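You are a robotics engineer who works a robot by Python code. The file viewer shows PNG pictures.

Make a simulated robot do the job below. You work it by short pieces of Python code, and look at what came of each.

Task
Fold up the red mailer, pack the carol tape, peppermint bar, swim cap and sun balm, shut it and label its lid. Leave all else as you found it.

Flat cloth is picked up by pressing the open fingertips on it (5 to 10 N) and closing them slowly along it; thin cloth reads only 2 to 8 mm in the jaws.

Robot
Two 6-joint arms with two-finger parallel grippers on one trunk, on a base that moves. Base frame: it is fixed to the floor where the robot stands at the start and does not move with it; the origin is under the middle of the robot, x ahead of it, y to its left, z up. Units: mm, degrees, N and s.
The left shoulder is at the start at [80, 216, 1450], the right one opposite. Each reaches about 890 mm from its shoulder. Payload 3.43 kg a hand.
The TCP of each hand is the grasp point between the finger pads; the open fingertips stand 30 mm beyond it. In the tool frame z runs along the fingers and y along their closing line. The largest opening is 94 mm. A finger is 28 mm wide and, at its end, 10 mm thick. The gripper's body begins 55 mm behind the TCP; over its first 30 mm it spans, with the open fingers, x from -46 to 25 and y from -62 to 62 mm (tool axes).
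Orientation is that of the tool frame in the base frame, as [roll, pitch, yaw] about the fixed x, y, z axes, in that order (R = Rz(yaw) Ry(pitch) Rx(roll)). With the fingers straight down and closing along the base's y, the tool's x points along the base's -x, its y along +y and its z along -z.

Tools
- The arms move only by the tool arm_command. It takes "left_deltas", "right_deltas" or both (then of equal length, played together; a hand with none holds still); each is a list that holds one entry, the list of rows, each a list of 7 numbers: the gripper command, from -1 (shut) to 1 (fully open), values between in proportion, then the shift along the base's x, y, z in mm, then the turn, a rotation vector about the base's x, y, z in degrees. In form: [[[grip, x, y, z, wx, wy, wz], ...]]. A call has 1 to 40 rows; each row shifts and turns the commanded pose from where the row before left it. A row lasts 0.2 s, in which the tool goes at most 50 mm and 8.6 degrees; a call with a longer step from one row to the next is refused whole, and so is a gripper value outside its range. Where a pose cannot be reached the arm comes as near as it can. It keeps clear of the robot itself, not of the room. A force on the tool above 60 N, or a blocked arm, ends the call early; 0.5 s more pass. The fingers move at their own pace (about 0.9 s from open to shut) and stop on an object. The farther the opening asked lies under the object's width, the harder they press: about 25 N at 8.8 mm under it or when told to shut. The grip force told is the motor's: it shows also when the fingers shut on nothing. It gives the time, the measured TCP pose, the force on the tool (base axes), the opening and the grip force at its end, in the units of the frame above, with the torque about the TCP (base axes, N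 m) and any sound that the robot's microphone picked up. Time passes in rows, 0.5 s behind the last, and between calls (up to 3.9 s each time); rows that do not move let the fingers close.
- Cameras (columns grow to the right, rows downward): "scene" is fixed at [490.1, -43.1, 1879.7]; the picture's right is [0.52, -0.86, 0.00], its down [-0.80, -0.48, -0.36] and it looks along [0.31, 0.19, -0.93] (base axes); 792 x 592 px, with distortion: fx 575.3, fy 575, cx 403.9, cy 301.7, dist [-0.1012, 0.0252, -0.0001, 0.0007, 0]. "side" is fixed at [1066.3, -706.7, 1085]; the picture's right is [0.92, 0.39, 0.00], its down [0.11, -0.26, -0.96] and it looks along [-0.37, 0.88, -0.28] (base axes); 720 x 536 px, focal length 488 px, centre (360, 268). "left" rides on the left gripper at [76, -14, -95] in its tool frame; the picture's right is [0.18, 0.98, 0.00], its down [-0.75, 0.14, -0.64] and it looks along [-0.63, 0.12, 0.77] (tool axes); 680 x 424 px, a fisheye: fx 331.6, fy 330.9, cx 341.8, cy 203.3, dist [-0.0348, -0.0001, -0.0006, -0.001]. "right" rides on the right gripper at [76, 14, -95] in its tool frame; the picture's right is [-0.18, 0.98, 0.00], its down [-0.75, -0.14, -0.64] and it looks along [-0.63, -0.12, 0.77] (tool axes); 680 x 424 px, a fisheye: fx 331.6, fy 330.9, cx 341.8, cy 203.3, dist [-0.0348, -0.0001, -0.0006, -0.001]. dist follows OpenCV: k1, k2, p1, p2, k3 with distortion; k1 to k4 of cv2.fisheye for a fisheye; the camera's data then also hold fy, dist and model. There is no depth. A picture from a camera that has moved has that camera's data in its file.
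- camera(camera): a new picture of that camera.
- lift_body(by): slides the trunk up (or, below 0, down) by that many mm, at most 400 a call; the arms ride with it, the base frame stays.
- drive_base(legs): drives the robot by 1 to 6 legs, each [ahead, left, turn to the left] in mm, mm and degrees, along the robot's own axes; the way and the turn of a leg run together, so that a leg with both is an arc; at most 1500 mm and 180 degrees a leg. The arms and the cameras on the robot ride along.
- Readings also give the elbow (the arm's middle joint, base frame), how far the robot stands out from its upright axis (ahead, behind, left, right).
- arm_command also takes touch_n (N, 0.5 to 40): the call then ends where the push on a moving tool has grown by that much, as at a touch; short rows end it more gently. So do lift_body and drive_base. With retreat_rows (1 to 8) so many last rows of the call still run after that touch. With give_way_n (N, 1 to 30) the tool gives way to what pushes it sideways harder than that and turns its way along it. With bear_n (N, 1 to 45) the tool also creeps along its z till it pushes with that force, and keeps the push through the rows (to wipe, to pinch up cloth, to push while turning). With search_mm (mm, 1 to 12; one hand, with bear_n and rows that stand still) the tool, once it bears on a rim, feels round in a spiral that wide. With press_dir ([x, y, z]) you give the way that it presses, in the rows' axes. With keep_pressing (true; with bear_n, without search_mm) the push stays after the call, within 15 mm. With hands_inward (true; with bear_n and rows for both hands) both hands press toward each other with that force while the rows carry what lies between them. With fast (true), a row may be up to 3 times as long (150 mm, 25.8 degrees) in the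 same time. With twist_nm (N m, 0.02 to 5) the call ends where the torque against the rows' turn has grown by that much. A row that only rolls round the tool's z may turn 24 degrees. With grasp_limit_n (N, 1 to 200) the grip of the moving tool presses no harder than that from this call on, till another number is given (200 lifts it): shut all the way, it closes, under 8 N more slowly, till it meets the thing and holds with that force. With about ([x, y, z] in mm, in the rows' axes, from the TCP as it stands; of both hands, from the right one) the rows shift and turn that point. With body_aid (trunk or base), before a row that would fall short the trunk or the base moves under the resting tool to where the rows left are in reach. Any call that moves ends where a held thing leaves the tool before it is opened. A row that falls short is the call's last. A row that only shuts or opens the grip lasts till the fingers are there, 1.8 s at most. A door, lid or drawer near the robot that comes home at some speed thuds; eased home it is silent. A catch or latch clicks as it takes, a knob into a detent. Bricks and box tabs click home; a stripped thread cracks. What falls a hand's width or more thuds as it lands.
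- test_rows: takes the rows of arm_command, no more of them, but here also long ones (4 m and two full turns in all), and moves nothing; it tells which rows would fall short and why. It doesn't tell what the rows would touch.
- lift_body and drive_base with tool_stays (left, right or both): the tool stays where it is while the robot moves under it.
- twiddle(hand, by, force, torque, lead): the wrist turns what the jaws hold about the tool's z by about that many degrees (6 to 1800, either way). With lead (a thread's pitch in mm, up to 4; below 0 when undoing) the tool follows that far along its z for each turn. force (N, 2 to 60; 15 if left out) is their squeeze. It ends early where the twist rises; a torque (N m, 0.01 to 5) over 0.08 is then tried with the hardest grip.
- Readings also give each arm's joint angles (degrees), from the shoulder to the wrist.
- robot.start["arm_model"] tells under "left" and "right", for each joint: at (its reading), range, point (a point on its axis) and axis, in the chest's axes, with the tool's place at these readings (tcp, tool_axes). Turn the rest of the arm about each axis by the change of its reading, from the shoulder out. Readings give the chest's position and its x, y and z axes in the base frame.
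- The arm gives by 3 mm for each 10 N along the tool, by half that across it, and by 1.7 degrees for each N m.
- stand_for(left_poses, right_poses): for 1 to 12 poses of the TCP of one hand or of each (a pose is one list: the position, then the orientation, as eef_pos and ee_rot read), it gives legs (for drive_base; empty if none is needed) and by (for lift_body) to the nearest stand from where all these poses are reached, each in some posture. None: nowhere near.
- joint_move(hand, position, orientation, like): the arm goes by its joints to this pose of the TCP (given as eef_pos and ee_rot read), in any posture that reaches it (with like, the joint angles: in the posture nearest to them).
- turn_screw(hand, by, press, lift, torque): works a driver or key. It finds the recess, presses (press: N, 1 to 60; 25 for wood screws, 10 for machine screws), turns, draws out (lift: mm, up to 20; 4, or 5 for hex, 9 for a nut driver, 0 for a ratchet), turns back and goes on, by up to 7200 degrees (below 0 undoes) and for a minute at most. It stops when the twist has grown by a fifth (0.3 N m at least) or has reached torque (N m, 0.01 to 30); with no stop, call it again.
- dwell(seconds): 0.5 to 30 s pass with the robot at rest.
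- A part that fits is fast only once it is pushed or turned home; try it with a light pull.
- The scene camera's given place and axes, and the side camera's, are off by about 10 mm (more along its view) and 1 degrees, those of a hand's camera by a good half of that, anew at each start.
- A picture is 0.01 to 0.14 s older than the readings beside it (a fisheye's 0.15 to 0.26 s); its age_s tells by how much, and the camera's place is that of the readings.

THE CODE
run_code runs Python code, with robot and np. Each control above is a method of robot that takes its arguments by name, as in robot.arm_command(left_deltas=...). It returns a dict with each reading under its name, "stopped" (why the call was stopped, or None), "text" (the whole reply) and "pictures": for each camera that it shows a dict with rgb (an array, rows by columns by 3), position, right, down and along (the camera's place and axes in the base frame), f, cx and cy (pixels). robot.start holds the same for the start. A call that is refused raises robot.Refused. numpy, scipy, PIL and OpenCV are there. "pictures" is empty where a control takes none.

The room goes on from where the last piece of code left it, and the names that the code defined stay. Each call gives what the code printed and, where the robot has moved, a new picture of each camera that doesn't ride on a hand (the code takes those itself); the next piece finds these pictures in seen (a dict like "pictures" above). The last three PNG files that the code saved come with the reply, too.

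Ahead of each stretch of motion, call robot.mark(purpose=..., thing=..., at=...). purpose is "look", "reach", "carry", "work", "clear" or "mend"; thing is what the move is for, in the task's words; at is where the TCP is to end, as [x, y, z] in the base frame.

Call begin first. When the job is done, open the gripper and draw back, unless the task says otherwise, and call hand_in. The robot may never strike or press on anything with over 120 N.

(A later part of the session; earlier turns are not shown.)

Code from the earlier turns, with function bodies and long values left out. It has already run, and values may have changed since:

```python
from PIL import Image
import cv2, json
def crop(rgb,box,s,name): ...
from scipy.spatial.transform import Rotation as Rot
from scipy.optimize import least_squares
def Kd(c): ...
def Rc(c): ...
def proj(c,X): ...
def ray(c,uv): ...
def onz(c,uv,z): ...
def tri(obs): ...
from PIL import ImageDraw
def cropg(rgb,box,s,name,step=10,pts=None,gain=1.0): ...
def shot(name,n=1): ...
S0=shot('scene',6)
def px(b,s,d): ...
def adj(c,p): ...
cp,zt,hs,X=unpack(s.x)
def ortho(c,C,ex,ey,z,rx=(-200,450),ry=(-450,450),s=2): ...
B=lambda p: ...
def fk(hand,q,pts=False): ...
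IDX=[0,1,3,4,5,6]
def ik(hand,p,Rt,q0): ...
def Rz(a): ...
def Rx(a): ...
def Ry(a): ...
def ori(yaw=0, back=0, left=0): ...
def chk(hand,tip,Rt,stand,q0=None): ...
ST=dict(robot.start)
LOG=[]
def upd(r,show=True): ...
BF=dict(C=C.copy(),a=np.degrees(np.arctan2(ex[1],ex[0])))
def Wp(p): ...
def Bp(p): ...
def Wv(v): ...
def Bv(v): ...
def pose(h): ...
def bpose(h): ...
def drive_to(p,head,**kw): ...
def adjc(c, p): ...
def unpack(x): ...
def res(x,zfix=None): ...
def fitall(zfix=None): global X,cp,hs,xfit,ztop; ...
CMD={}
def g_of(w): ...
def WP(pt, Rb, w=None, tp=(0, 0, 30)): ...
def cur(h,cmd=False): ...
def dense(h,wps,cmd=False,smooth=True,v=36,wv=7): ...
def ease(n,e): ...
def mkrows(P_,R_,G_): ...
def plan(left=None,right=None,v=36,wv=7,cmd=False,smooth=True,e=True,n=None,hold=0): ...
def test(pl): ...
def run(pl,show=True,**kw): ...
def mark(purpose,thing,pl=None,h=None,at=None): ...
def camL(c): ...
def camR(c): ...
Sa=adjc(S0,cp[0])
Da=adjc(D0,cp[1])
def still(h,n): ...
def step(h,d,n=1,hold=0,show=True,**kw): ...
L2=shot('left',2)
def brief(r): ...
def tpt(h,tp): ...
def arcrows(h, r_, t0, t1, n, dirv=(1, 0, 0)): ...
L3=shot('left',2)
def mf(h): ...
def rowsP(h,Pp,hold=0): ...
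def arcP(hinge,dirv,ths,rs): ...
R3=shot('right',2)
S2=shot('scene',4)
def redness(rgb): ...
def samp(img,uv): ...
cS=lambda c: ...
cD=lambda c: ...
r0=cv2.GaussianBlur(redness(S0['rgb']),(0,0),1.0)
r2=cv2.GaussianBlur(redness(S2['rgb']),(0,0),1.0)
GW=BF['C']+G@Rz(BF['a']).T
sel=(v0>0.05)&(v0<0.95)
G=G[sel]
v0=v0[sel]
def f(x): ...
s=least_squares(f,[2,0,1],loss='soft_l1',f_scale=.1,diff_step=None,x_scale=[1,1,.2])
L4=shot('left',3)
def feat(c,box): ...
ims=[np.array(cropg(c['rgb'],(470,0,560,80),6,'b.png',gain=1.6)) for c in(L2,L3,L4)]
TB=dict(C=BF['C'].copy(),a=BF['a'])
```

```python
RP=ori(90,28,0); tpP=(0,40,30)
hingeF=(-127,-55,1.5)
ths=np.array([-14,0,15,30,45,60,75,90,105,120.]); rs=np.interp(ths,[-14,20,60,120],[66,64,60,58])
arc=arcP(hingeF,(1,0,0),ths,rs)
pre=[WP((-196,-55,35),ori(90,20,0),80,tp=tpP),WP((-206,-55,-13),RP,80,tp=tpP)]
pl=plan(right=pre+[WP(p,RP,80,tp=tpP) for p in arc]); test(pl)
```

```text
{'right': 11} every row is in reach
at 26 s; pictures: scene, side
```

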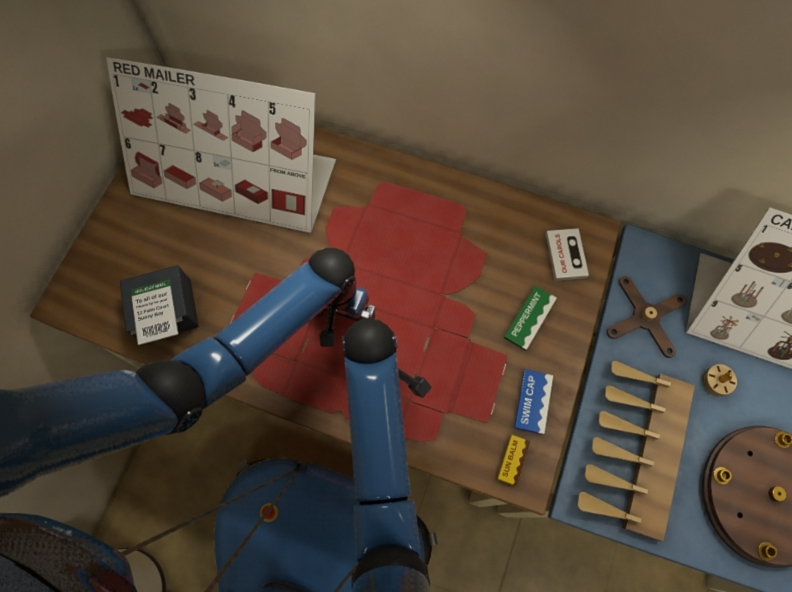

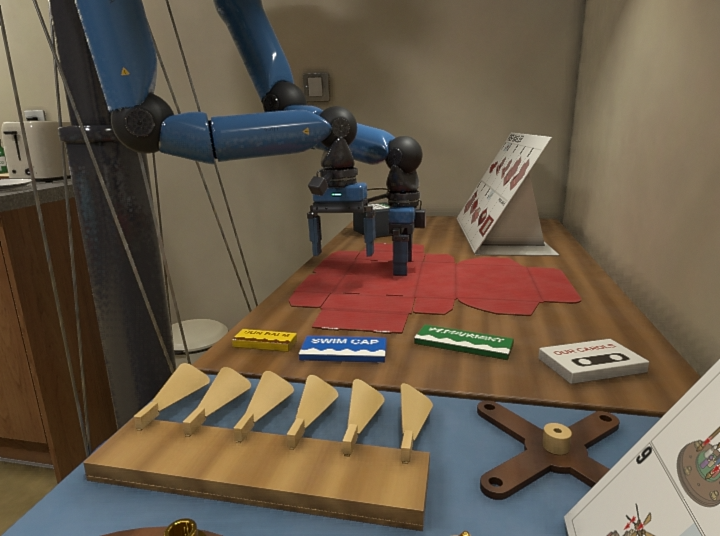

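```python
mark('carry','red mailer',at=(-17,60,33))
sN=np.diff(ease(7,True))
rows=[[1,*map(float,Wv((-59*k,0,0))),0,0,float(-1.1*k)] for k in sN]+still('left',2)
r=upd(robot.arm_command(left_deltas=[rows],bear_n=16,keep_pressing=True)); CMD.pop('left',None)
def blankpose(S,x0,sel_fn):
    r2=cv2.GaussianBlur(redness(S['rgb']),(0,0),1.0)
    G=np.array([(u,v,2.5) for u in np.arange(-160,380,2.) for v in np.arange(-285,290,2.) if sel_fn(u,v)])
    v0=samp(r0,proj(Sa,TB['C']+G@Rz(TB['a']).T)); sel=(v0>0.05)&(v0<0.95); G=G[sel]; v0=v0[sel]
    f=lambda x: samp(r2,proj(Sa,TB['C']+(G@Rz(x[2]).T+[x[0],x[1],0])@Rz(TB['a']).T))-v0
    best=min([least_squares(f,np.array(x0)+d,loss='soft_l1',f_scale=.1,x_scale=[1,1,.2]) for d in[(0,0,0),(4,0,0),(-4,0,0),(0,0,1),(0,0,-1)]],key=lambda s:s.cost)
    return best.x,np.std(best.fun)
S2=shot('scene',3); print(blankpose(S2,[-52,-1,0],lambda u,v:(u>160 and abs(v)<190) or (v<-195 and abs(u)<90)))
```

```text
t 27.9 stopped: None
  left tip [-14.8  58.    3.4] z [0.01, 0.002, -1.0] F [ 5.6  0.6 14. ] T [-0.05, -0.01, 0.04] w 93.7 0.0 q [-24.  10.  72.  -0. -82.  23.]
  right tip [-58.9 -51.6  58.9] z [0.028, 0.0, -1.0] F [1.1 0.3 0.5] T [0.0, 0.02, -0.01] w 94.0 0.0 q [-26.   0.  94.  -1. -92. -64.]
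(array([-19.6,  -3. ,   1.6]), np.float64(0.025495546248292273))
at 28 s; pictures: scene, side
```

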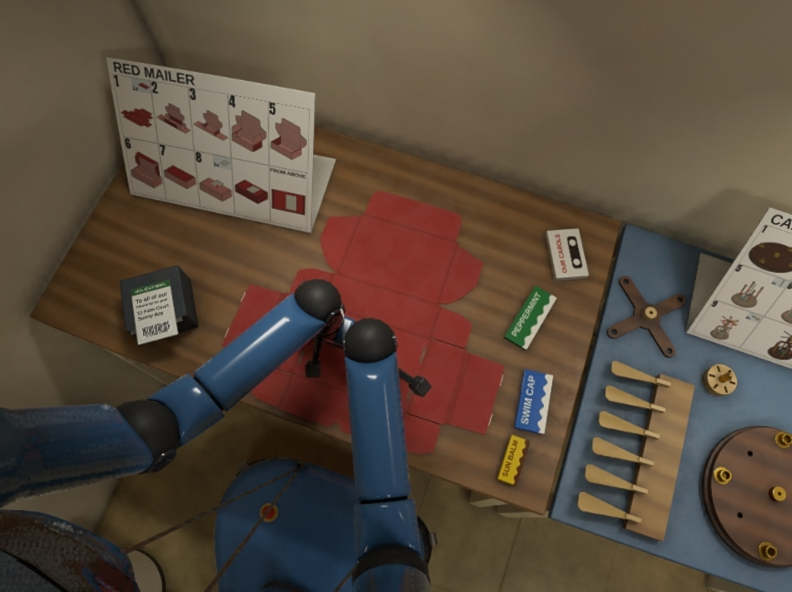

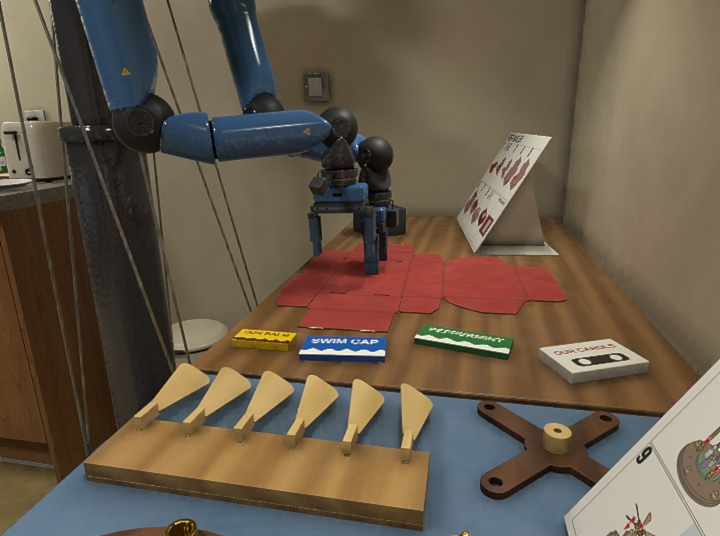

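```python
RH=ori(90,-2.5,0); tpF=(0,-40,30); tpL=(14,0,30)
pl=plan(left=[WP((-22,66,22),ori(0),90,tp=tpL),WP((35,200,26),ori(0),45,tp=tpL),WP((52,235,7),ori(0),40,tp=tpL)],
        right=[WP((50,-190,35),RH,80,tp=tpF),WP((64,-230,8),RH,80,tp=tpF)])
mark('mend','red mailer',pl,'right'); run(pl)
print(tpt('left',tpL),tpt('right',tpF))
dl=np.array([50,235,0.6])-tpt('left',tpL); dr=np.array([63,-230,0.8])-tpt('right',tpF)
a_=tpt('left',tpL);b_=tpt('right',tpF)
PL=[a_,a_+dl*.6,a_+dl]+[np.array([50-33*k,235,0.6]) for k in ease(6,True)[1:]]
PR=[b_,b_+dr*.6,b_+dr]+[np.array([63-46*k,-230,0.8]) for k in ease(6,True)[1:]]
mark('carry','red mailer',at=(-23,-230,32))
r=upd(robot.arm_command(left_deltas=[rowsP('left',PL)],right_deltas=[rowsP('right',PR)])); CMD.clear()
S2=shot('scene',3); print(blankpose(S2,[-52,-1,0],lambda u,v:(u>160 and abs(v)<190) or (u<-80 and abs(v)<100)))
```

```text
t 31.1 stopped: None
  left tip [ 62.  233.1   4. ] z [-0.007, -0.005, -1.0] F [-0.4 -2.3  7.2] T [-0.27, 0.09, 0.01] w 40.4 1.6 q [  1.  18.  60.   0. -79.  -2.]
  right tip [  22.8 -229.8   10.3] z [-0.042, 0.002, -0.999] F [-0.6 -0.2  0.2] T [-0.05, 0.0, 0.03] w 79.9 0.1 q [  3.  12.  71.  -0. -85. -93.]
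[ 48.  233.2   4.1] [  62.8 -229.7    8.7]
t 33.0 stopped: None
  left tip [ 36.  238.5   2.9] z [0.003, -0.005, -1.0] F [ 4.7  0.8 13.5] T [-0.3, 0.01, 0.03] w 40.1 0.1 q [  2.  13.  68.   0. -81.  -2.]
  right tip [ -22.9 -230.8    2.5] z [-0.042, 0.002, -0.999] F [0.9 0.3 0.3] T [0.02, -0.02, 0.01] w 80.1 0.1 q [  4.   4.  79.  -0. -86. -94.]
(array([-52.5,   7.6,  -0.5]), np.float64(0.14939589364634648))
at 33 s; pictures: scene, side
```

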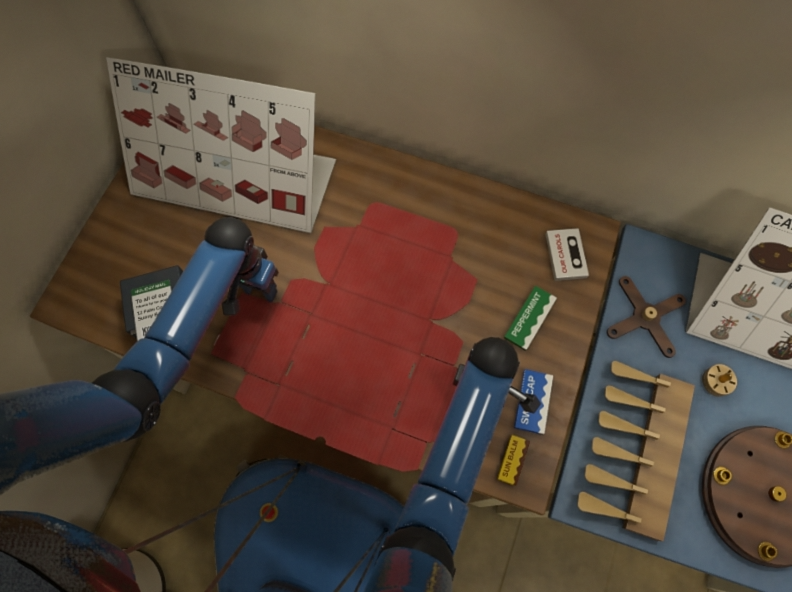

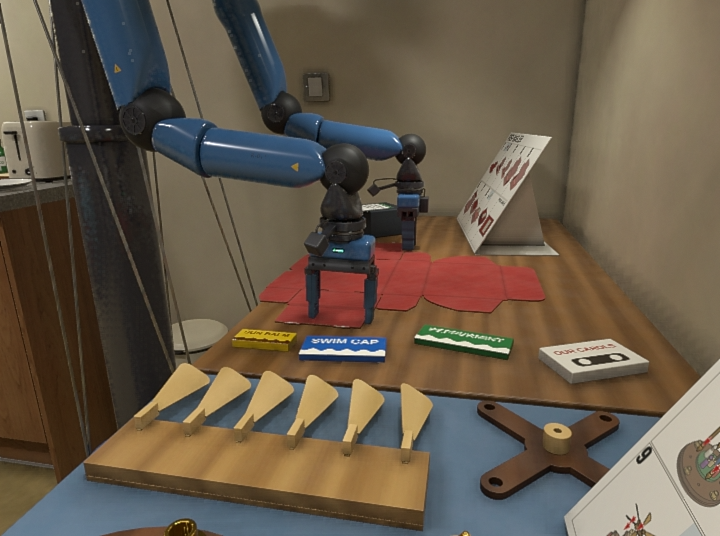

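```python
ANG=dict(front=0,back=0,lid=0,tuck=0,wL=0,wR=0,eFL=0,eFR=0,eBL=0,eBR=0,sL=0,sR=0,pL=0,pR=0,iL=0,iR=0)
def Hm(p,ax,deg):
    Rr=Rot.from_rotvec(np.array(ax,float)*np.radians(deg)).as_matrix(); T=np.eye(4); T[:3,:3]=Rr; p=np.r_[p,HZ]; T[:3,3]=p-Rr@p; return T
HZ=1.5
def panels(A):
    A={**ANG,**A}; o={}; I=np.eye(4)
    rect=lambda u0,u1,v0,v1:[(u0,v0),(u1,v0),(u1,v1),(u0,v1)]
    o['base']=(I,rect(-76.5,76.5,-118.5,118.5))
    Tf=Hm((-76.5,0),(0,1,0),A['front']); o['front']=(Tf,rect(-148.7,-76.5,-115.5,115.5))
    Tb=Hm((76.5,0),(0,-1,0),A['back']); o['back']=(Tb,rect(76.5,149.5,-115.5,115.5))
    Tl=Tb@Hm((149.5,0),(0,-1,0),A['lid']); o['lid']=(Tl,rect(149.5,296.5,-108,108))
    Tt=Tl@Hm((296.5,0),(0,-1,0),A['tuck']); o['tuck']=(Tt,[(296.5,-103),(350,-103),(361,-98),(365.5,-87),(365.5,87),(361,98),(350,103),(296.5,103)])
    for s,n in((1,'L'),(-1,'R')):
        o['w'+n]=(Tl@Hm((0,108*s),(s,0,0),A['w'+n]),[(u,v*s) for u,v in[(152,108),(156,125),(168,144),(188,160),(215,171.5),(268.5,171.5),(291,108)]])
        ear=[(79,115.5),(79,185),(82,187.5),(131,187.5),(144,162),(146,115.5)]
        o['eF'+n]=(Tf@Hm((0,115.5*s),(s,0,0),A['eF'+n]),[(-u,v*s) for u,v in ear])
        o['eB'+n]=(Tb@Hm((0,115.5*s),(s,0,0),A['eB'+n]),[(u,v*s) for u,v in ear])
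        Ts=Hm((0,118.5*s),(s,0,0),A['s'+n]); o['s'+n]=(Ts,rect(-76,76,118.5*s,192*s))
        Tp=Ts@Hm((0,192*s),(s,0,0),A['p'+n]); o['p'+n]=(Tp,rect(-72,72,192*s,199.5*s))
        o['i'+n]=(Tp@Hm((0,199.5*s),(s,0,0),A['i'+n]),rect(-70.3,70.3,199.5*s,270.7*s))
    return o
def ppts(A,name,pts=None):
    T,poly=panels(A)[name]; q=np.array([(u,v,HZ,1) for u,v in (poly if pts is None else pts)]); return (q@T.T)[:,:3]
def setbox(x):   # x: place of the box in the table frame
    BF['C']=TB['C']+Rz(TB['a'])@np.array([x[0],x[1],0.]); BF['a']=TB['a']+x[2]; BF['x']=np.array(x[:3],float)
def toW(Pp,x=None):
    if x is None: return BF['C']+np.atleast_2d(Pp)@Rz(BF['a']).T
    return TB['C']+(np.atleast_2d(Pp)@Rz(x[2]).T+[x[0],x[1],0])@Rz(TB['a']).T
def overlay(c,box,s,name,A={},x=None,gain=1.4,only=None):
    im=cropg(c['rgb'],box,s,name,gain=gain); d=ImageDraw.Draw(im)
    for n in panels(A):
        if only and n not in only: continue
        q=ppts(A,n); q=np.vstack([q,q[:1]])
        for i in range(len(q)-1):
            Wq=toW(q[i]+np.linspace(0,1,9)[:,None]*(q[i+1]-q[i]),x)
            if ((Wq-c['position'])@c['along']).min()<5: continue
            uv=(proj(c,Wq)-box[:2]+.5)*s; d.line([tuple(p) for p in uv],fill='cyan',width=1)
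    im.save(name); return im
xb,sd=blankpose(S2,[-52,5,0],lambda u,v:(u>160 and abs(v)<190)); print(xb.round(2).tolist(),sd)
setbox(xb); overlay(cS(S2),(200,190,520,490),4,'a.png')
Lh=shot('left',2);Rh=shot('right',2)
a=overlay(camL(Lh),(0,0,680,300),2,'b.png'); b=overlay(camR(Rh),(0,0,680,300),2,'b.png'); Image.fromarray(np.vstack([np.array(a),np.array(b)])).save('b.png')
```

```text
[-52.21, 7.72, -0.54] 0.02682532256943356
at 33 s; pictures: a.png, b.png
```

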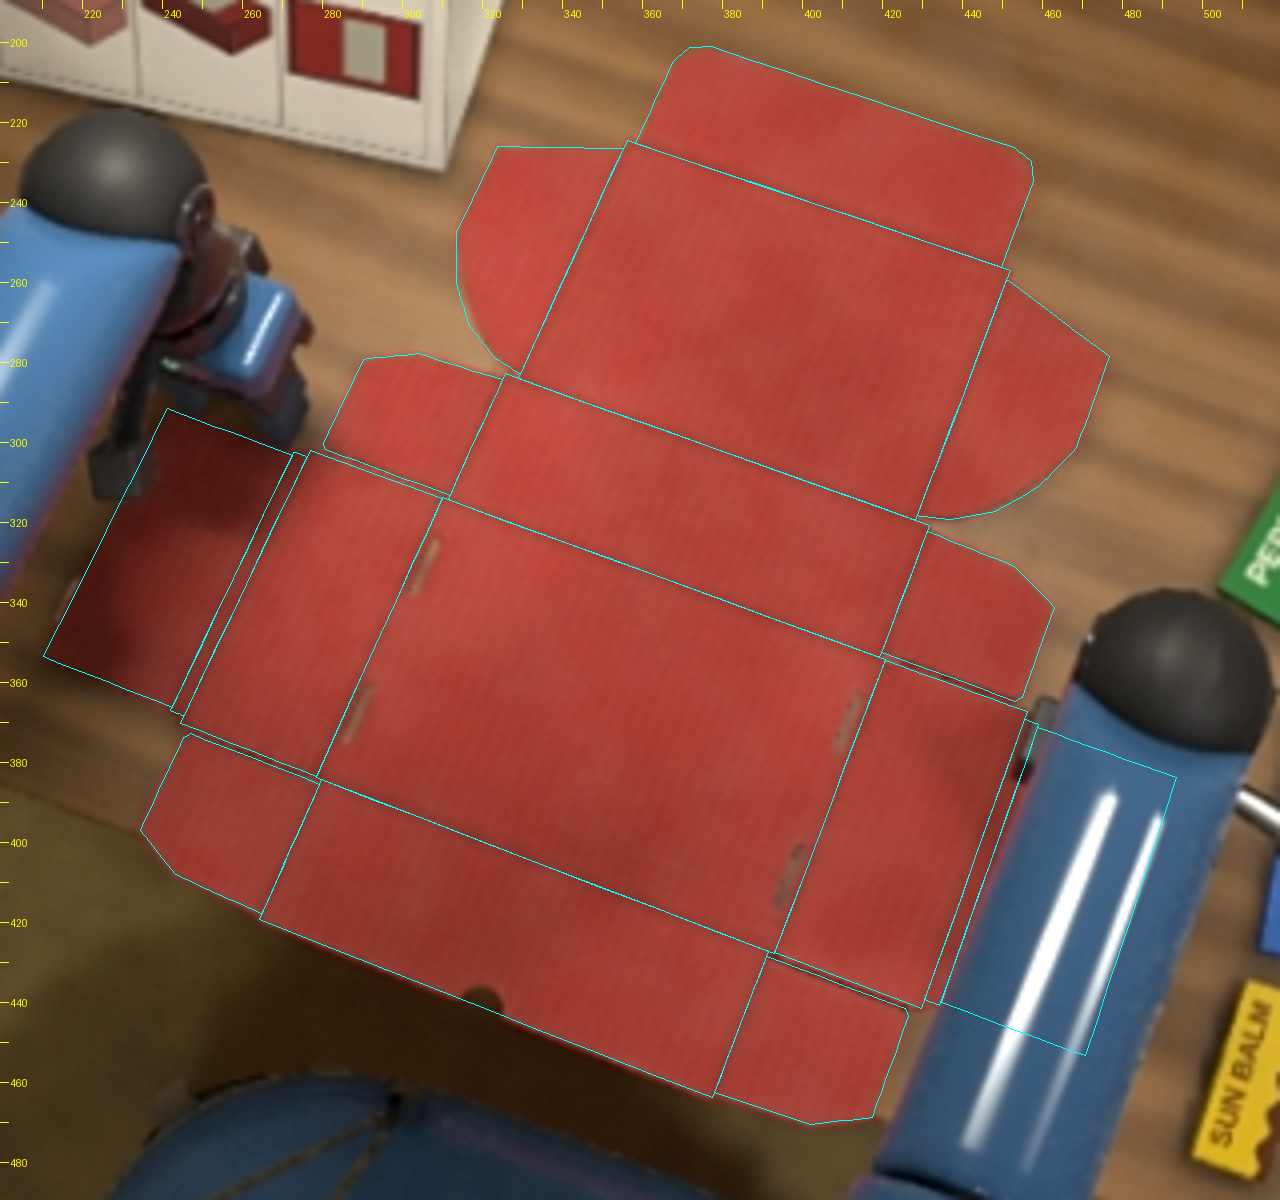

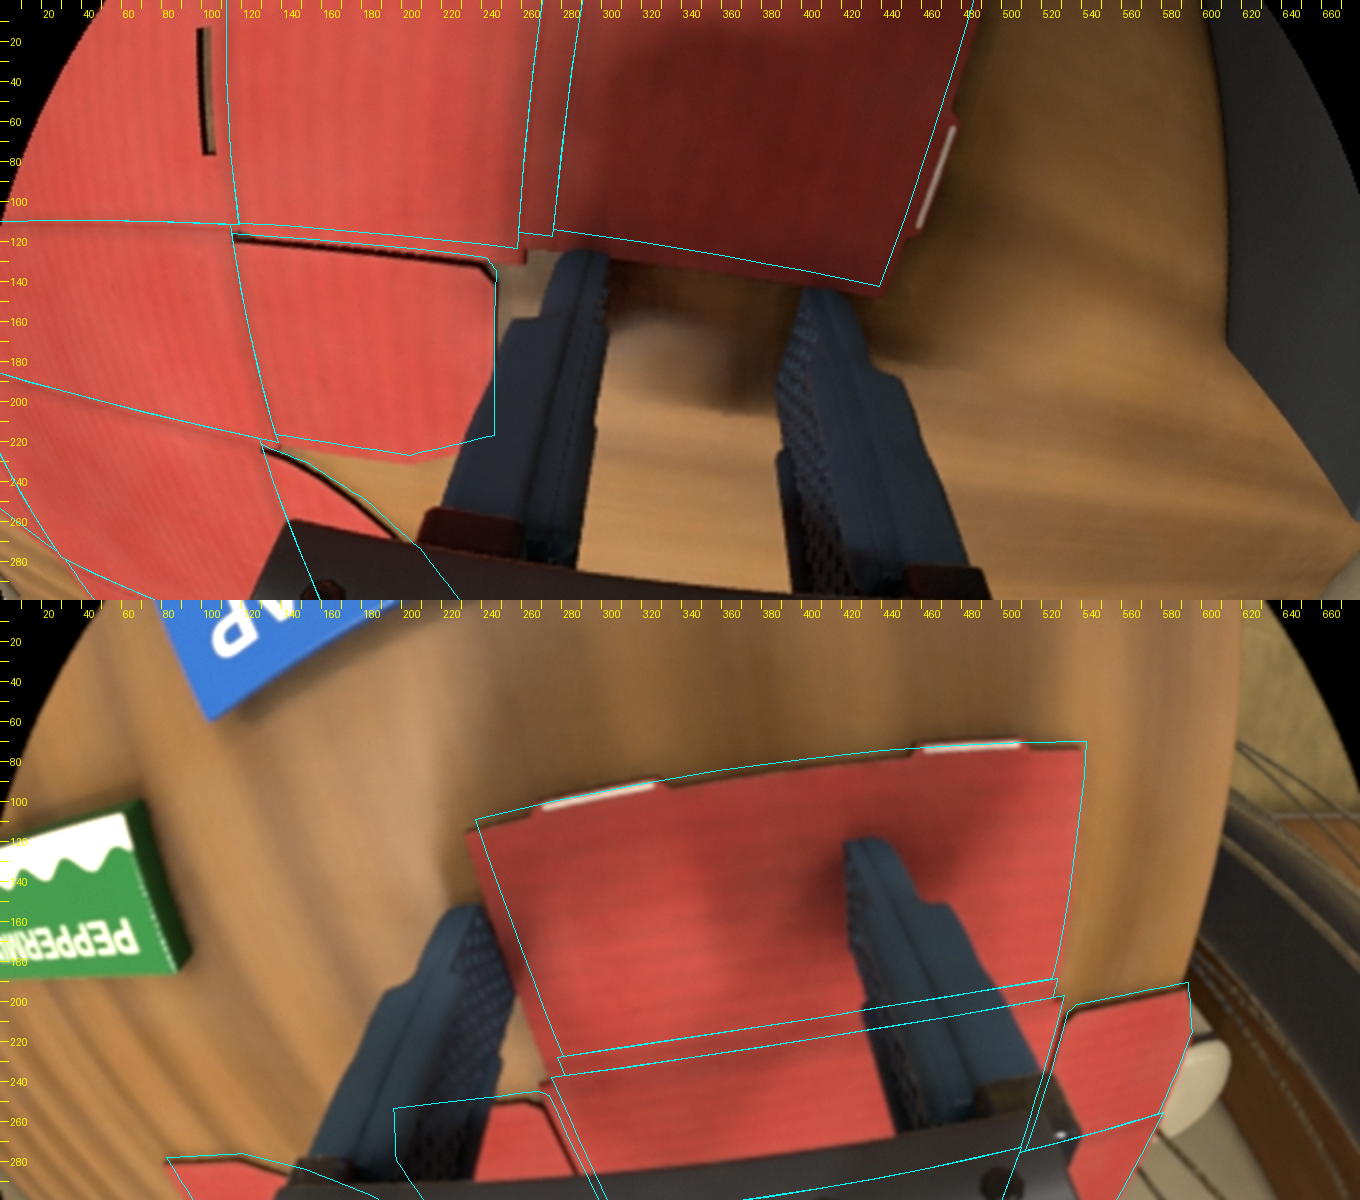

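```python
def cur(h,cmd=False):
    if cmd and h in CMD: return Bp(CMD[h][0]),Rz(-BF['a'])@CMD[h][1]
    p,Rr=bpose(h); F=Bv(ST[h+'_ft_force'])
    if np.linalg.norm(F)>2.5:
        Ft=Rr.T@F; p=p-Rr@(Ft*[.15,.15,.3])
    return p,Rr
RP=ori(90,28,0); tpP=(0,40,30)
pl=plan(left=[WP((88,222,24),ori(0)),WP((32,60,24),ori(0)),WP((25,40,6),ori(0))],
        right=[WP((-12,-232,26),ori(90,0,0),tp=tpP),WP((-140,-100,34),ori(90,20,0),tp=tpP),WP((-160,-68,12),RP,tp=tpP),WP((-157,-65,-14),RP,tp=tpP)])
mark('reach','red mailer front wall',pl,'right'); test(pl); run(pl)
mark('work','red mailer base',at=(25,40,33))
r=upd(robot.arm_command(left_deltas=[still('left',5)],bear_n=22,keep_pressing=True)); CMD.clear()
print(tpt('right',tpP))
Rh=shot('right',2); overlay(camR(Rh),(100,0,680,300),2.5,'b.png')
```

```text
{'left': 10, 'right': 10} every row is in reach
t 35.5 stopped: None
  left tip [20.6 40.6  3.3] z [-0.009, 0.007, -1.0] F [0.6 1.1 0.3] T [0.0, -0.03, 0.06] w 39.5 0.0 q [-27.   9.  74.  -0. -83.  26.]
  right tip [-121.2  -62.8    5.1] z [0.468, -0.002, -0.884] F [ 0.1 -0.3  0.3] T [0.01, 0.02, -0.01] w 80.0 0.0 q [-56. -24. 100. -26. -63. -23.]
t 36.6 stopped: None
  left tip [20.6 40.4  2.8] z [-0.003, 0.005, -1.0] F [-3.1  6.7 22.7] T [-0.08, -0.03, 0.04] w 39.2 0.0 q [-27.   9.  73.   0. -82.  26.]
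  right tip [-122.7  -62.4    4.7] z [0.468, -0.003, -0.884] F [0.7 0.3 0.1] T [-0.02, 0.02, 0.01] w 80.0 0.1 q [-56. -24. 100. -26. -63. -23.]
[-158.1  -62.2  -14. ]
at 37 s; pictures: scene, side, b.png
```

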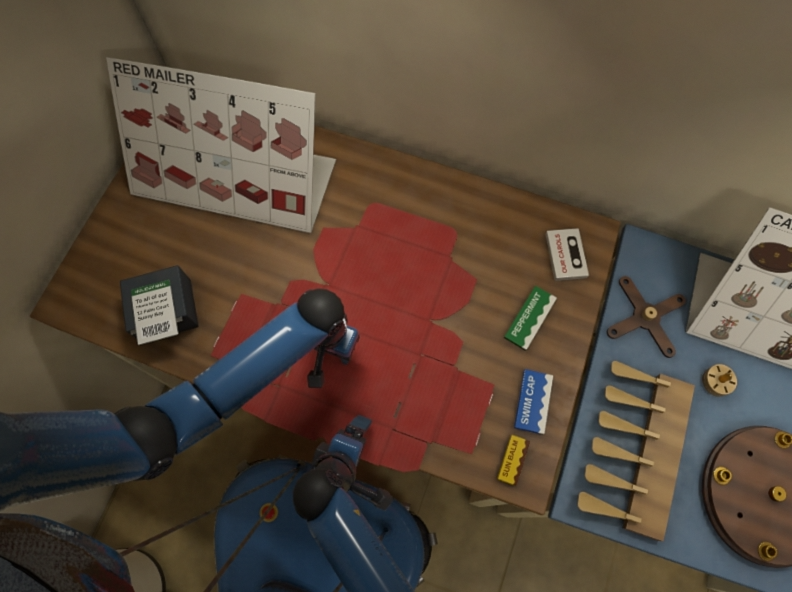

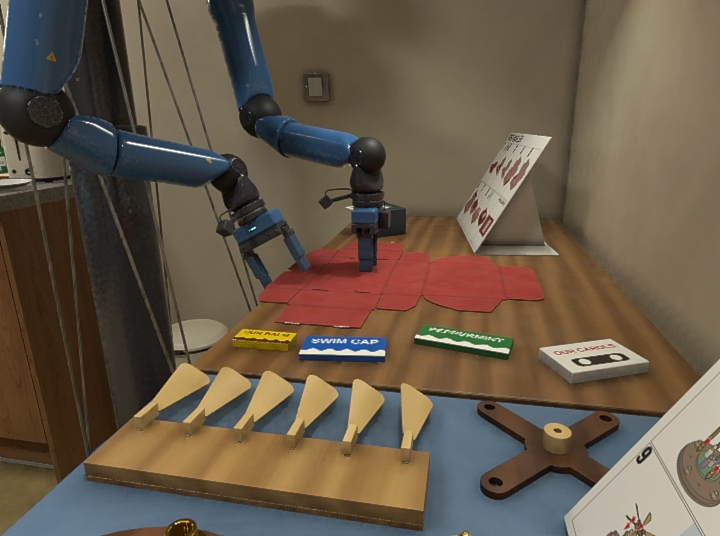

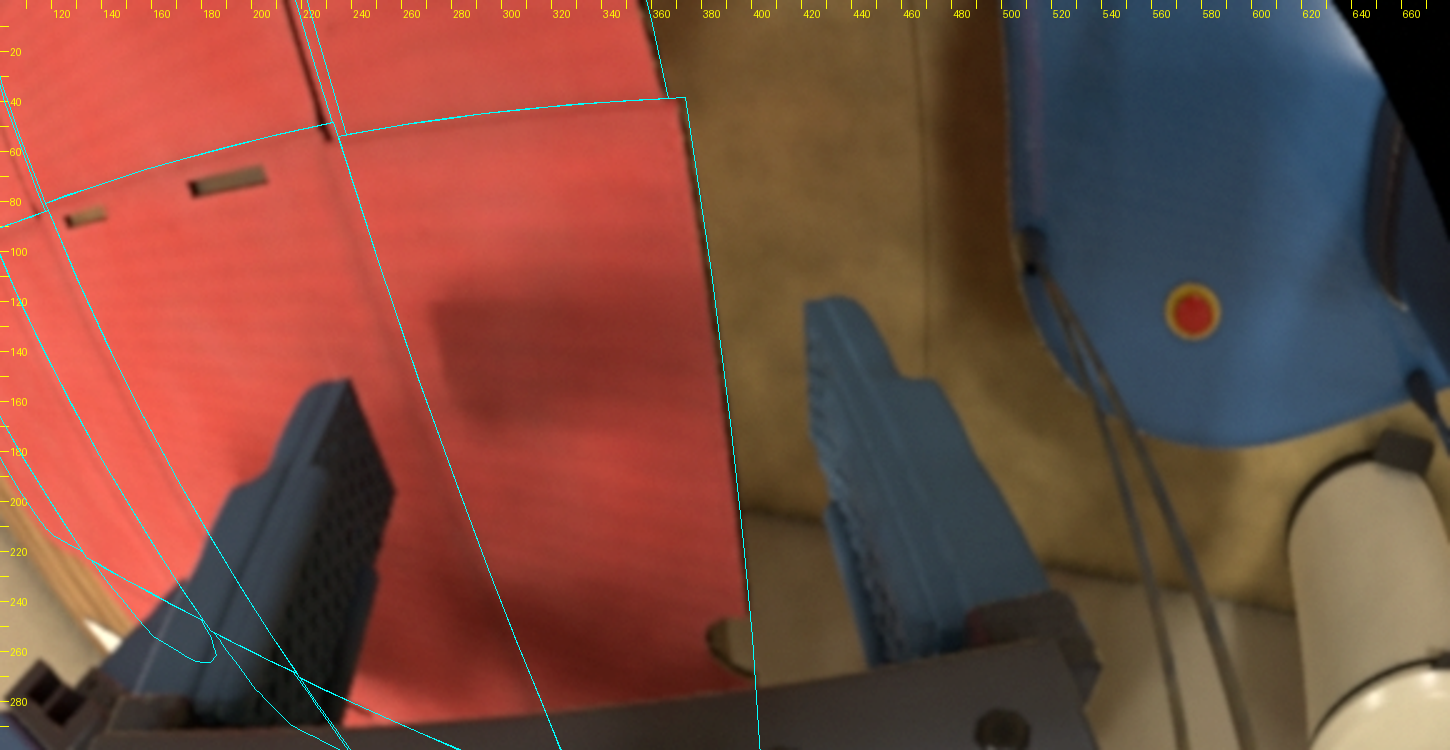

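```python
def frontP(th):
    t=np.radians(th); e=np.array([-np.cos(t),0,np.sin(t)]); hg=np.array([-75.5,-63,1.0])
    if th<=62: return hg+69.5*e+14*np.array([np.sin(np.radians(28)),0,-np.cos(np.radians(28))])
    return hg+55.5*e
mark('work','red mailer front wall',at=frontP(62)-RP@np.array(tpP))
p0=tpt('right',tpP)
for seg in ([None,-1,5,12,20],[20,29,38,46]):
    Pp=[p0 if t is None else frontP(t) for t in seg]
    if seg[0] is None: Pp.insert(1,(Pp[0]+Pp[1])/2+(2,0,0))
    r=upd(robot.arm_command(right_deltas=[rowsP('right',Pp,3)])); print(seg[-1],tpt('right',tpP),mf('right').round(2).tolist(),mf('left'))
    D2=shot('side',1); overlay(cD(D2),(240,200,420,330),6,'a%d.png'%seg[-1],A=dict(front=seg[-1]),only=['front','eFR','eFL','base'])
```

```text
t 38.3 stopped: None
  left tip [21.6 40.1  4.5] z [-0.002, -0.0, -1.0] F [-0.2  2.9 20.3] T [-0.07, -0.05, 0.13] w 39.4 0.1 q [-26.   9.  73.   0. -82.  26.]
  right tip [-99.1 -65.6  29.3] z [0.463, -0.007, -0.886] F [-5.1 -1.  -2.7] T [0.01, 0.04, 0.08] w 81.2 3.0 q [-50. -23. 104. -24. -65. -32.]
20 [-134.6  -65.6   10.8] [-4.8, -1.25, -2.9] [-0.9  2.3 20.5]
t 39.6 stopped: None
  left tip [21.7 40.1  4.5] z [-0.002, 0.003, -1.0] F [-2.3  2.1 22.3] T [-0.12, 0.02, 0.16] w 39.4 0.0 q [-26.   9.  73.   0. -82.  26.]
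  right tip [-84.  -67.2  57.4] z [0.463, -0.007, -0.886] F [-4.  -2.2 -1.3] T [-0.1, 0.12, 0.06] w 80.9 2.1 q [-47. -23. 109. -22. -69. -38.]
46 [-119.5  -67.2   38.9] [-4.58, -1.85, -1.47] [-1.1  2.  22.1]
at 40 s; pictures: scene, side, a20.png, a46.png
```

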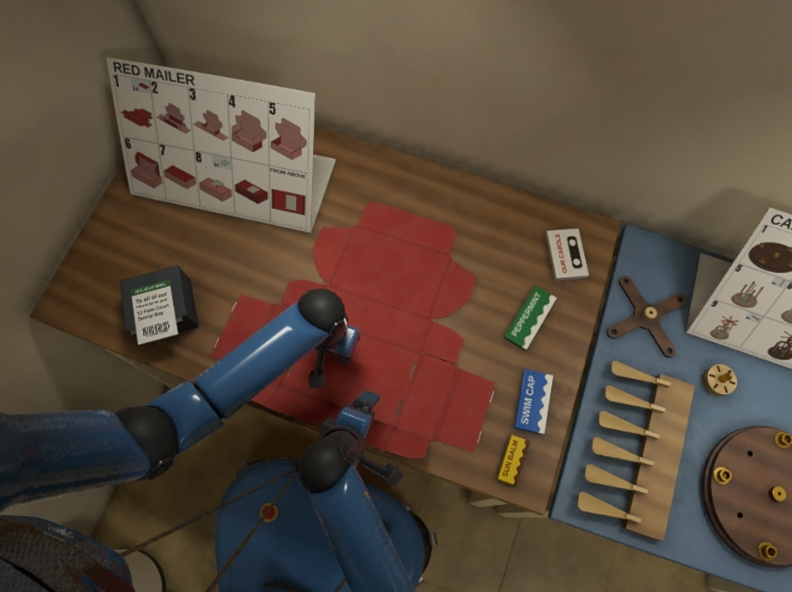

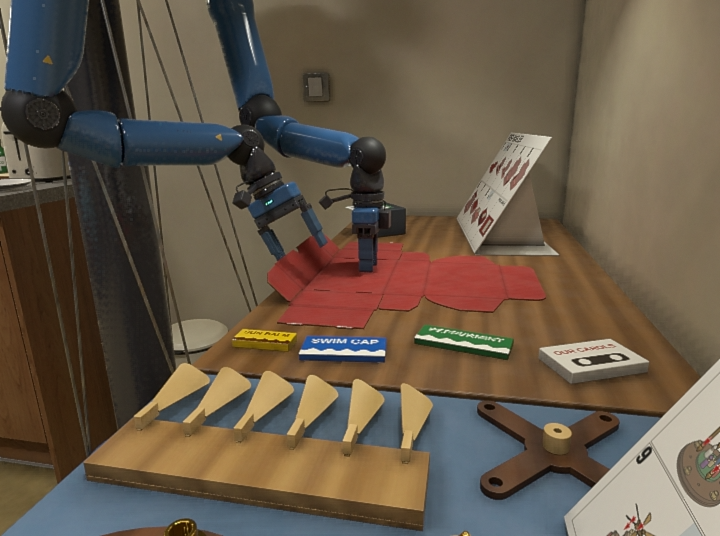

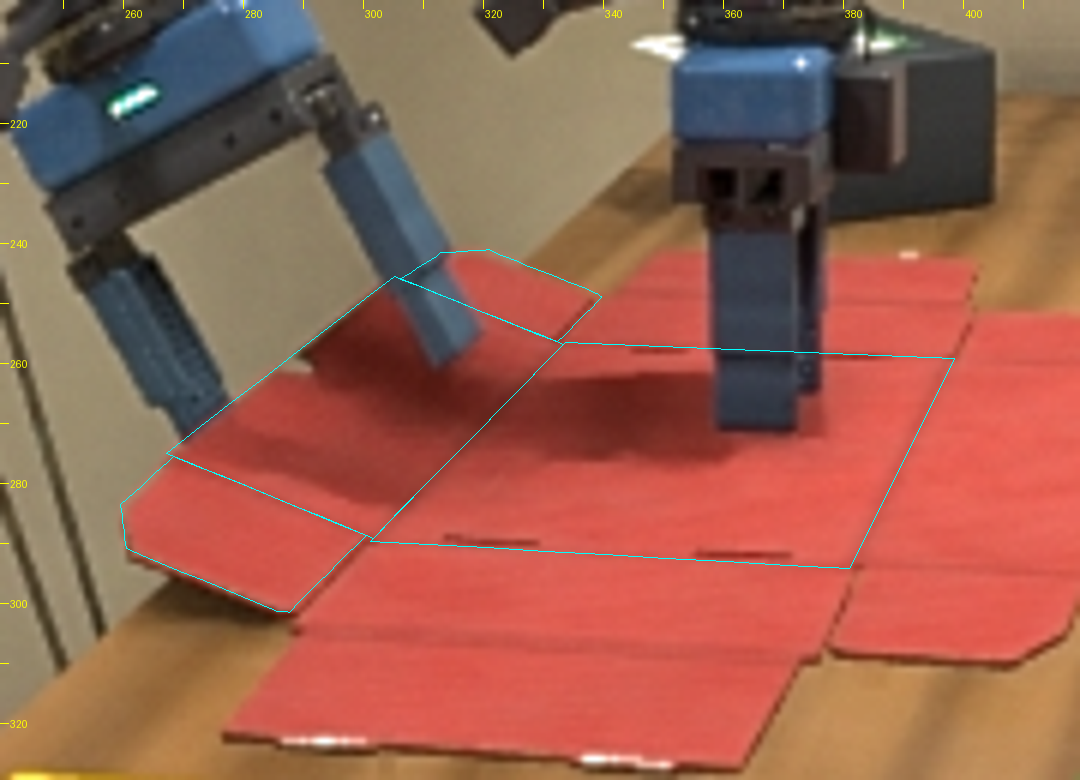

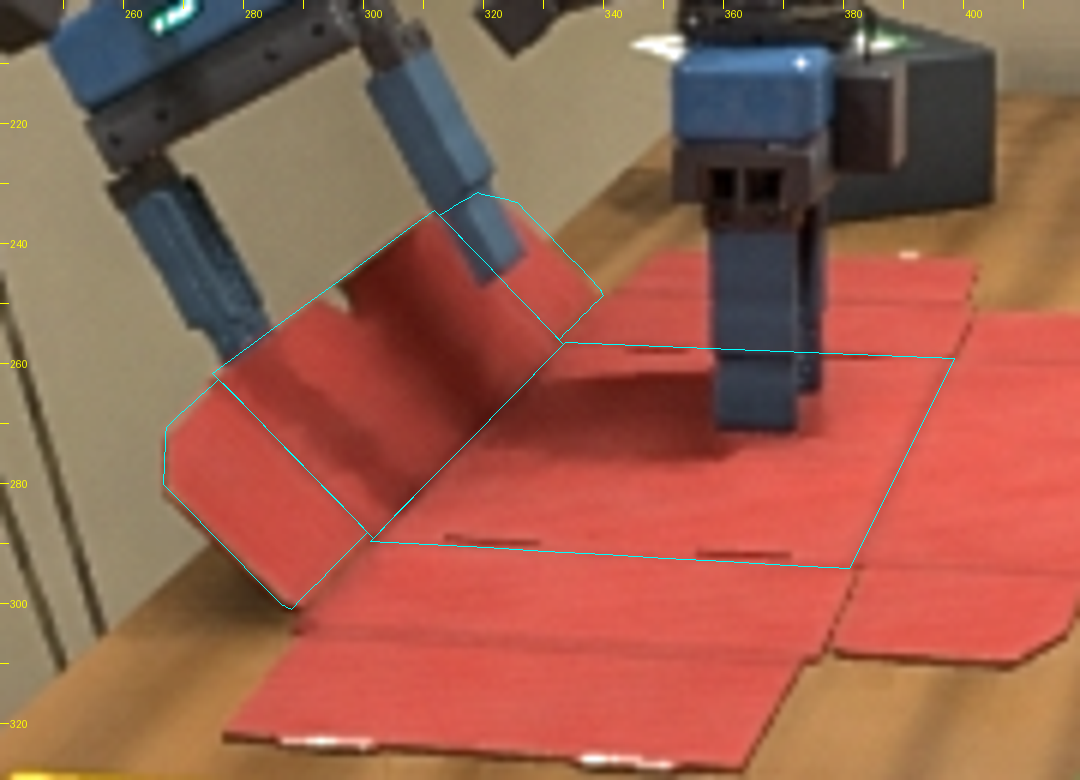

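```python
mark('work','red mailer front wall',at=frontP(107)-RP@np.array(tpP))
Pp=[frontP(t) for t in(46,55,65,76,87,97,104,107)]
r=upd(robot.arm_command(right_deltas=[rowsP('right',Pp,2)])); print(tpt('right',tpP),mf('right').round(2).tolist(),mf('left'))
Da_=cD(shot('side',2)); overlay(Da_,(240,200,420,330),6,'a.png',A=dict(front=105),only=['front','eFR','eFL','base'])
Pp=[frontP(t) for t in(107,98,88,82)]
r=upd(robot.arm_command(right_deltas=[rowsP('right',Pp,0)])); print(tpt('right',tpP))
Db_=cD(shot('side',2)); overlay(Db_,(240,200,420,330),6,'b.png',A=dict(front=90),only=['front','eFR','eFL','base'])
```

```text
t 41.5 stopped: None
  left tip [21.8 40.   4.5] z [-0.0, 0.002, -1.0] F [-2.5  1.  22.4] T [-0.07, 0.01, 0.19] w 39.4 0.1 q [-26.   9.  73.   0. -82.  26.]
  right tip [-26.7 -65.6  74.8] z [0.46, 0.0, -0.888] F [-3.6 -0.5  1.5] T [0.01, 0.19, 0.04] w 80.5 1.1 q [-37. -16. 108. -17. -70. -49.]
[-62.2 -65.7  56.4] [-3.52, -0.33, 1.6] [-1.8  2.  22.6]
t 42.5 stopped: None
  left tip [21.8 40.   4.5] z [-0.002, 0.002, -1.0] F [-1.4  2.  22.8] T [-0.06, 0.01, 0.15] w 39.4 0.1 q [-26.   9.  73.   0. -82.  26.]
  right tip [-48.9 -65.2  75.3] z [0.466, -0.003, -0.885] F [-2.  -1.2  0.1] T [-0.03, 0.11, 0.06] w 80.5 1.0 q [-40. -19. 110. -19. -70. -45.]
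[-84.3 -65.1  56.6]
at 42 s; pictures: scene, side, a.png, b.png
```

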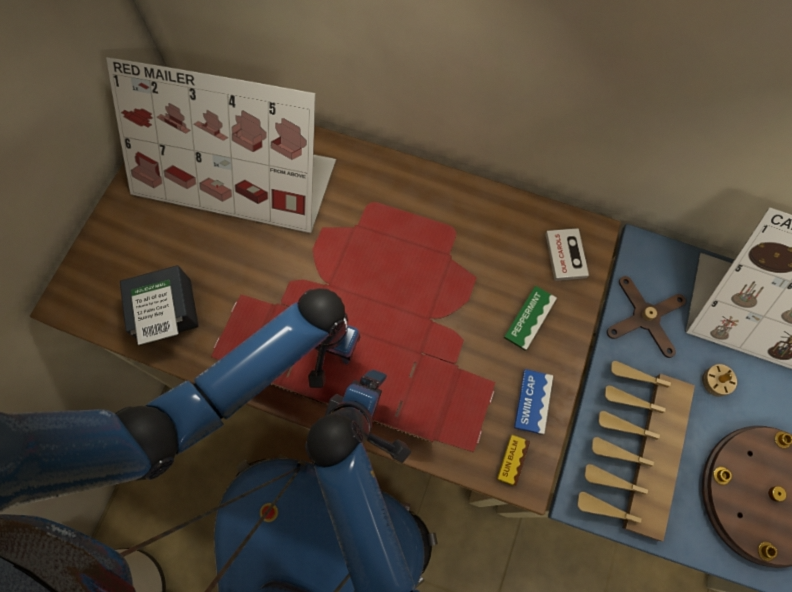

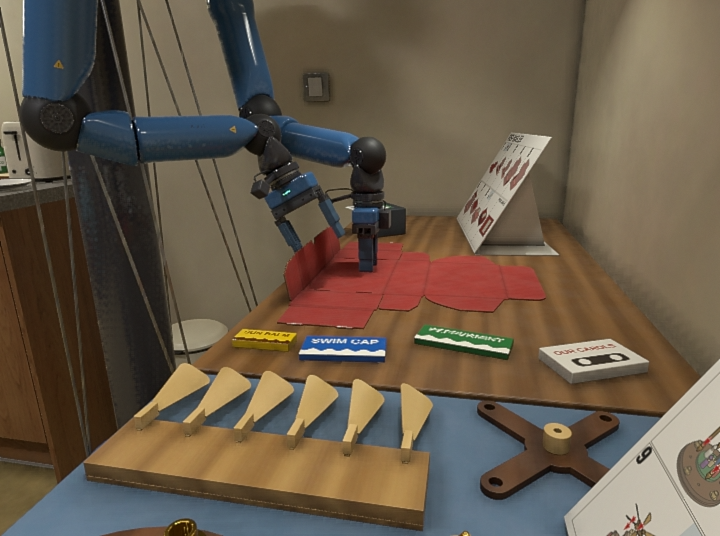

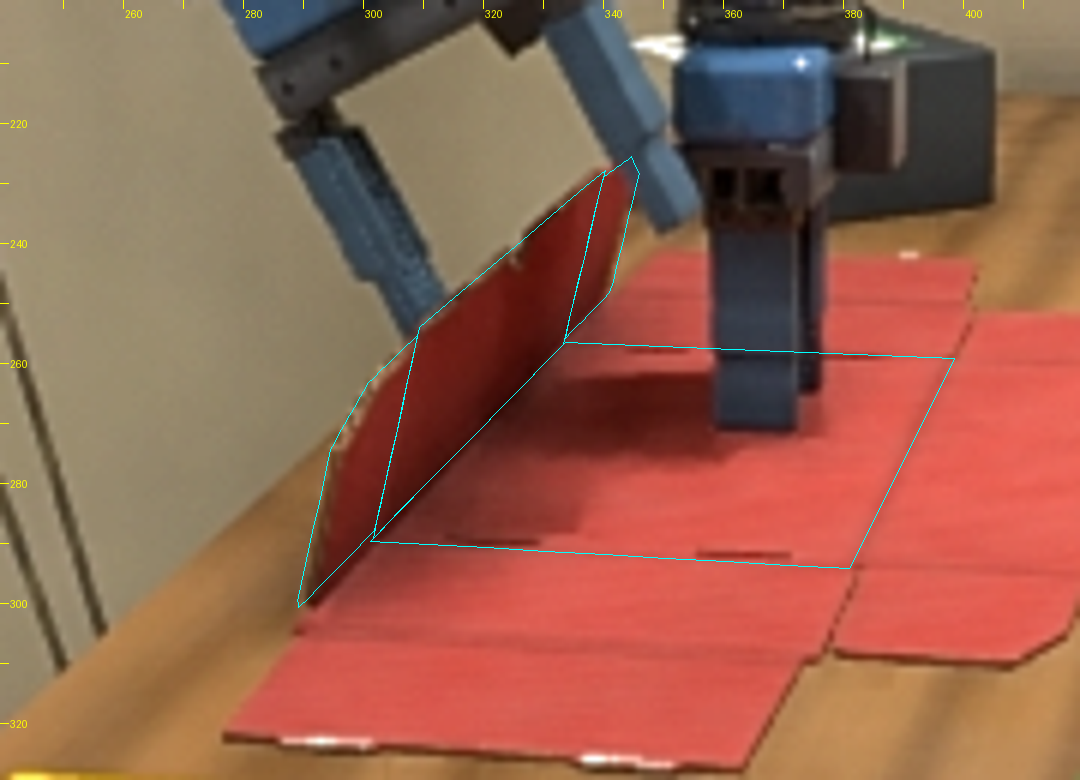

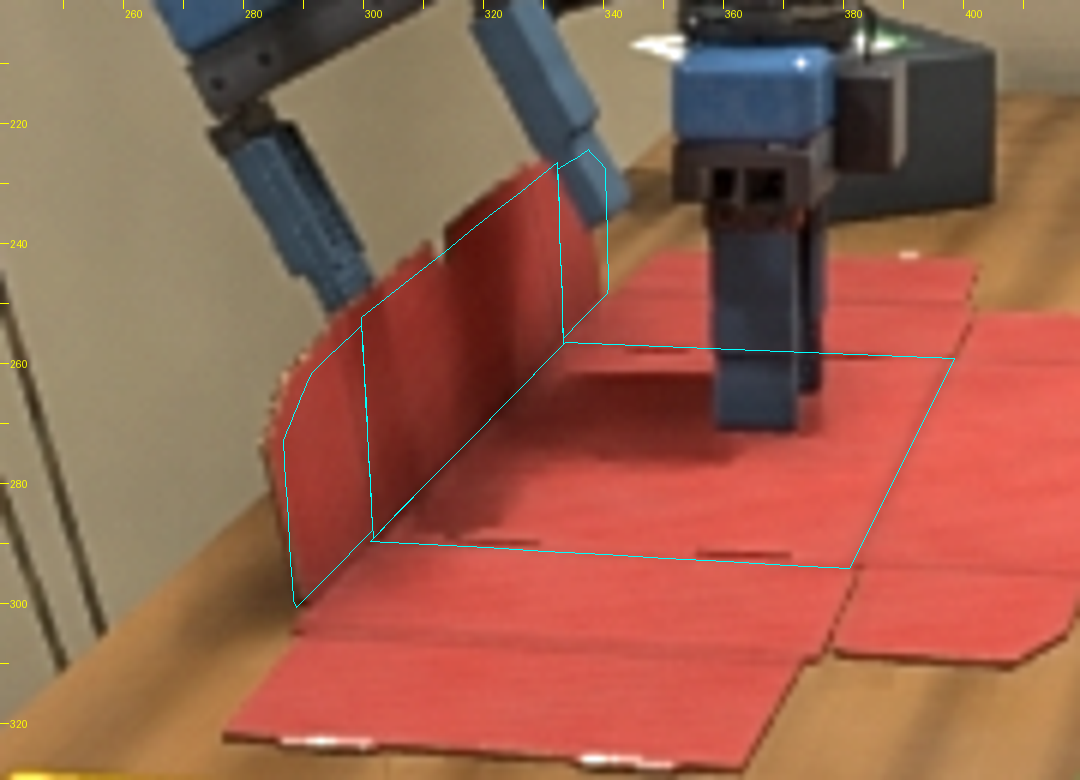

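```python
mark('work','red mailer front wall',at=frontP(141)-RP@np.array(tpP))
Pp=[frontP(t) for t in(82,92,105,118,129,137,141)]
r=upd(robot.arm_command(right_deltas=[rowsP('right',Pp,3)])); print(tpt('right',tpP),mf('right').round(2).tolist(),mf('left'))
Da_=cD(shot('side',2)); overlay(Da_,(240,200,420,330),6,'a.png',A=dict(front=140),only=['front','eFR','eFL','base'])
Pp=[frontP(t) for t in(141,133,120,106,94,85,80)]
r=upd(robot.arm_command(right_deltas=[rowsP('right',Pp,3)])); print(tpt('right',tpP),mf('right').round(2).tolist())
Db_=cD(shot('side',2)); overlay(Db_,(240,200,420,330),6,'b.png',A=dict(front=90),only=['front','eFR','eFL','base'])
```

```text
t 44.3 stopped: None
  left tip [21.8 40.   4.5] z [-0.0, 0.002, -1.0] F [-1.1  1.1 22.2] T [-0.08, -0.01, 0.16] w 39.4 0.0 q [-26.   9.  73.   0. -82.  26.]
  right tip [  1.4 -63.2  58.7] z [0.462, -0.0, -0.887] F [-3.8 -1.1  5.7] T [0.04, 0.29, 0.02] w 80.0 0.1 q [-33. -12. 101. -16. -67. -52.]
[-34.1 -63.   40.2] [-4.03, -0.18, 6.46] [-0.7  1.6 21.6]
t 46.8 stopped: None
  left tip [21.8 40.1  4.5] z [-0.002, 0.002, -1.0] F [-1.1  0.6 23.5] T [-0.08, 0.01, 0.14] w 39.4 0.0 q [-26.   9.  73.   0. -82.  26.]
  right tip [-49.7 -65.   74.4] z [0.465, 0.0, -0.885] F [-1.3 -0.  -0.7] T [-0.02, 0.02, -0.02] w 80.2 0.3 q [-41. -19. 110. -19. -70. -45.]
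[-85.1 -64.9  55.8] [-0.94, -0.35, -0.21]
at 47 s; pictures: scene, side, a.png, b.png
```

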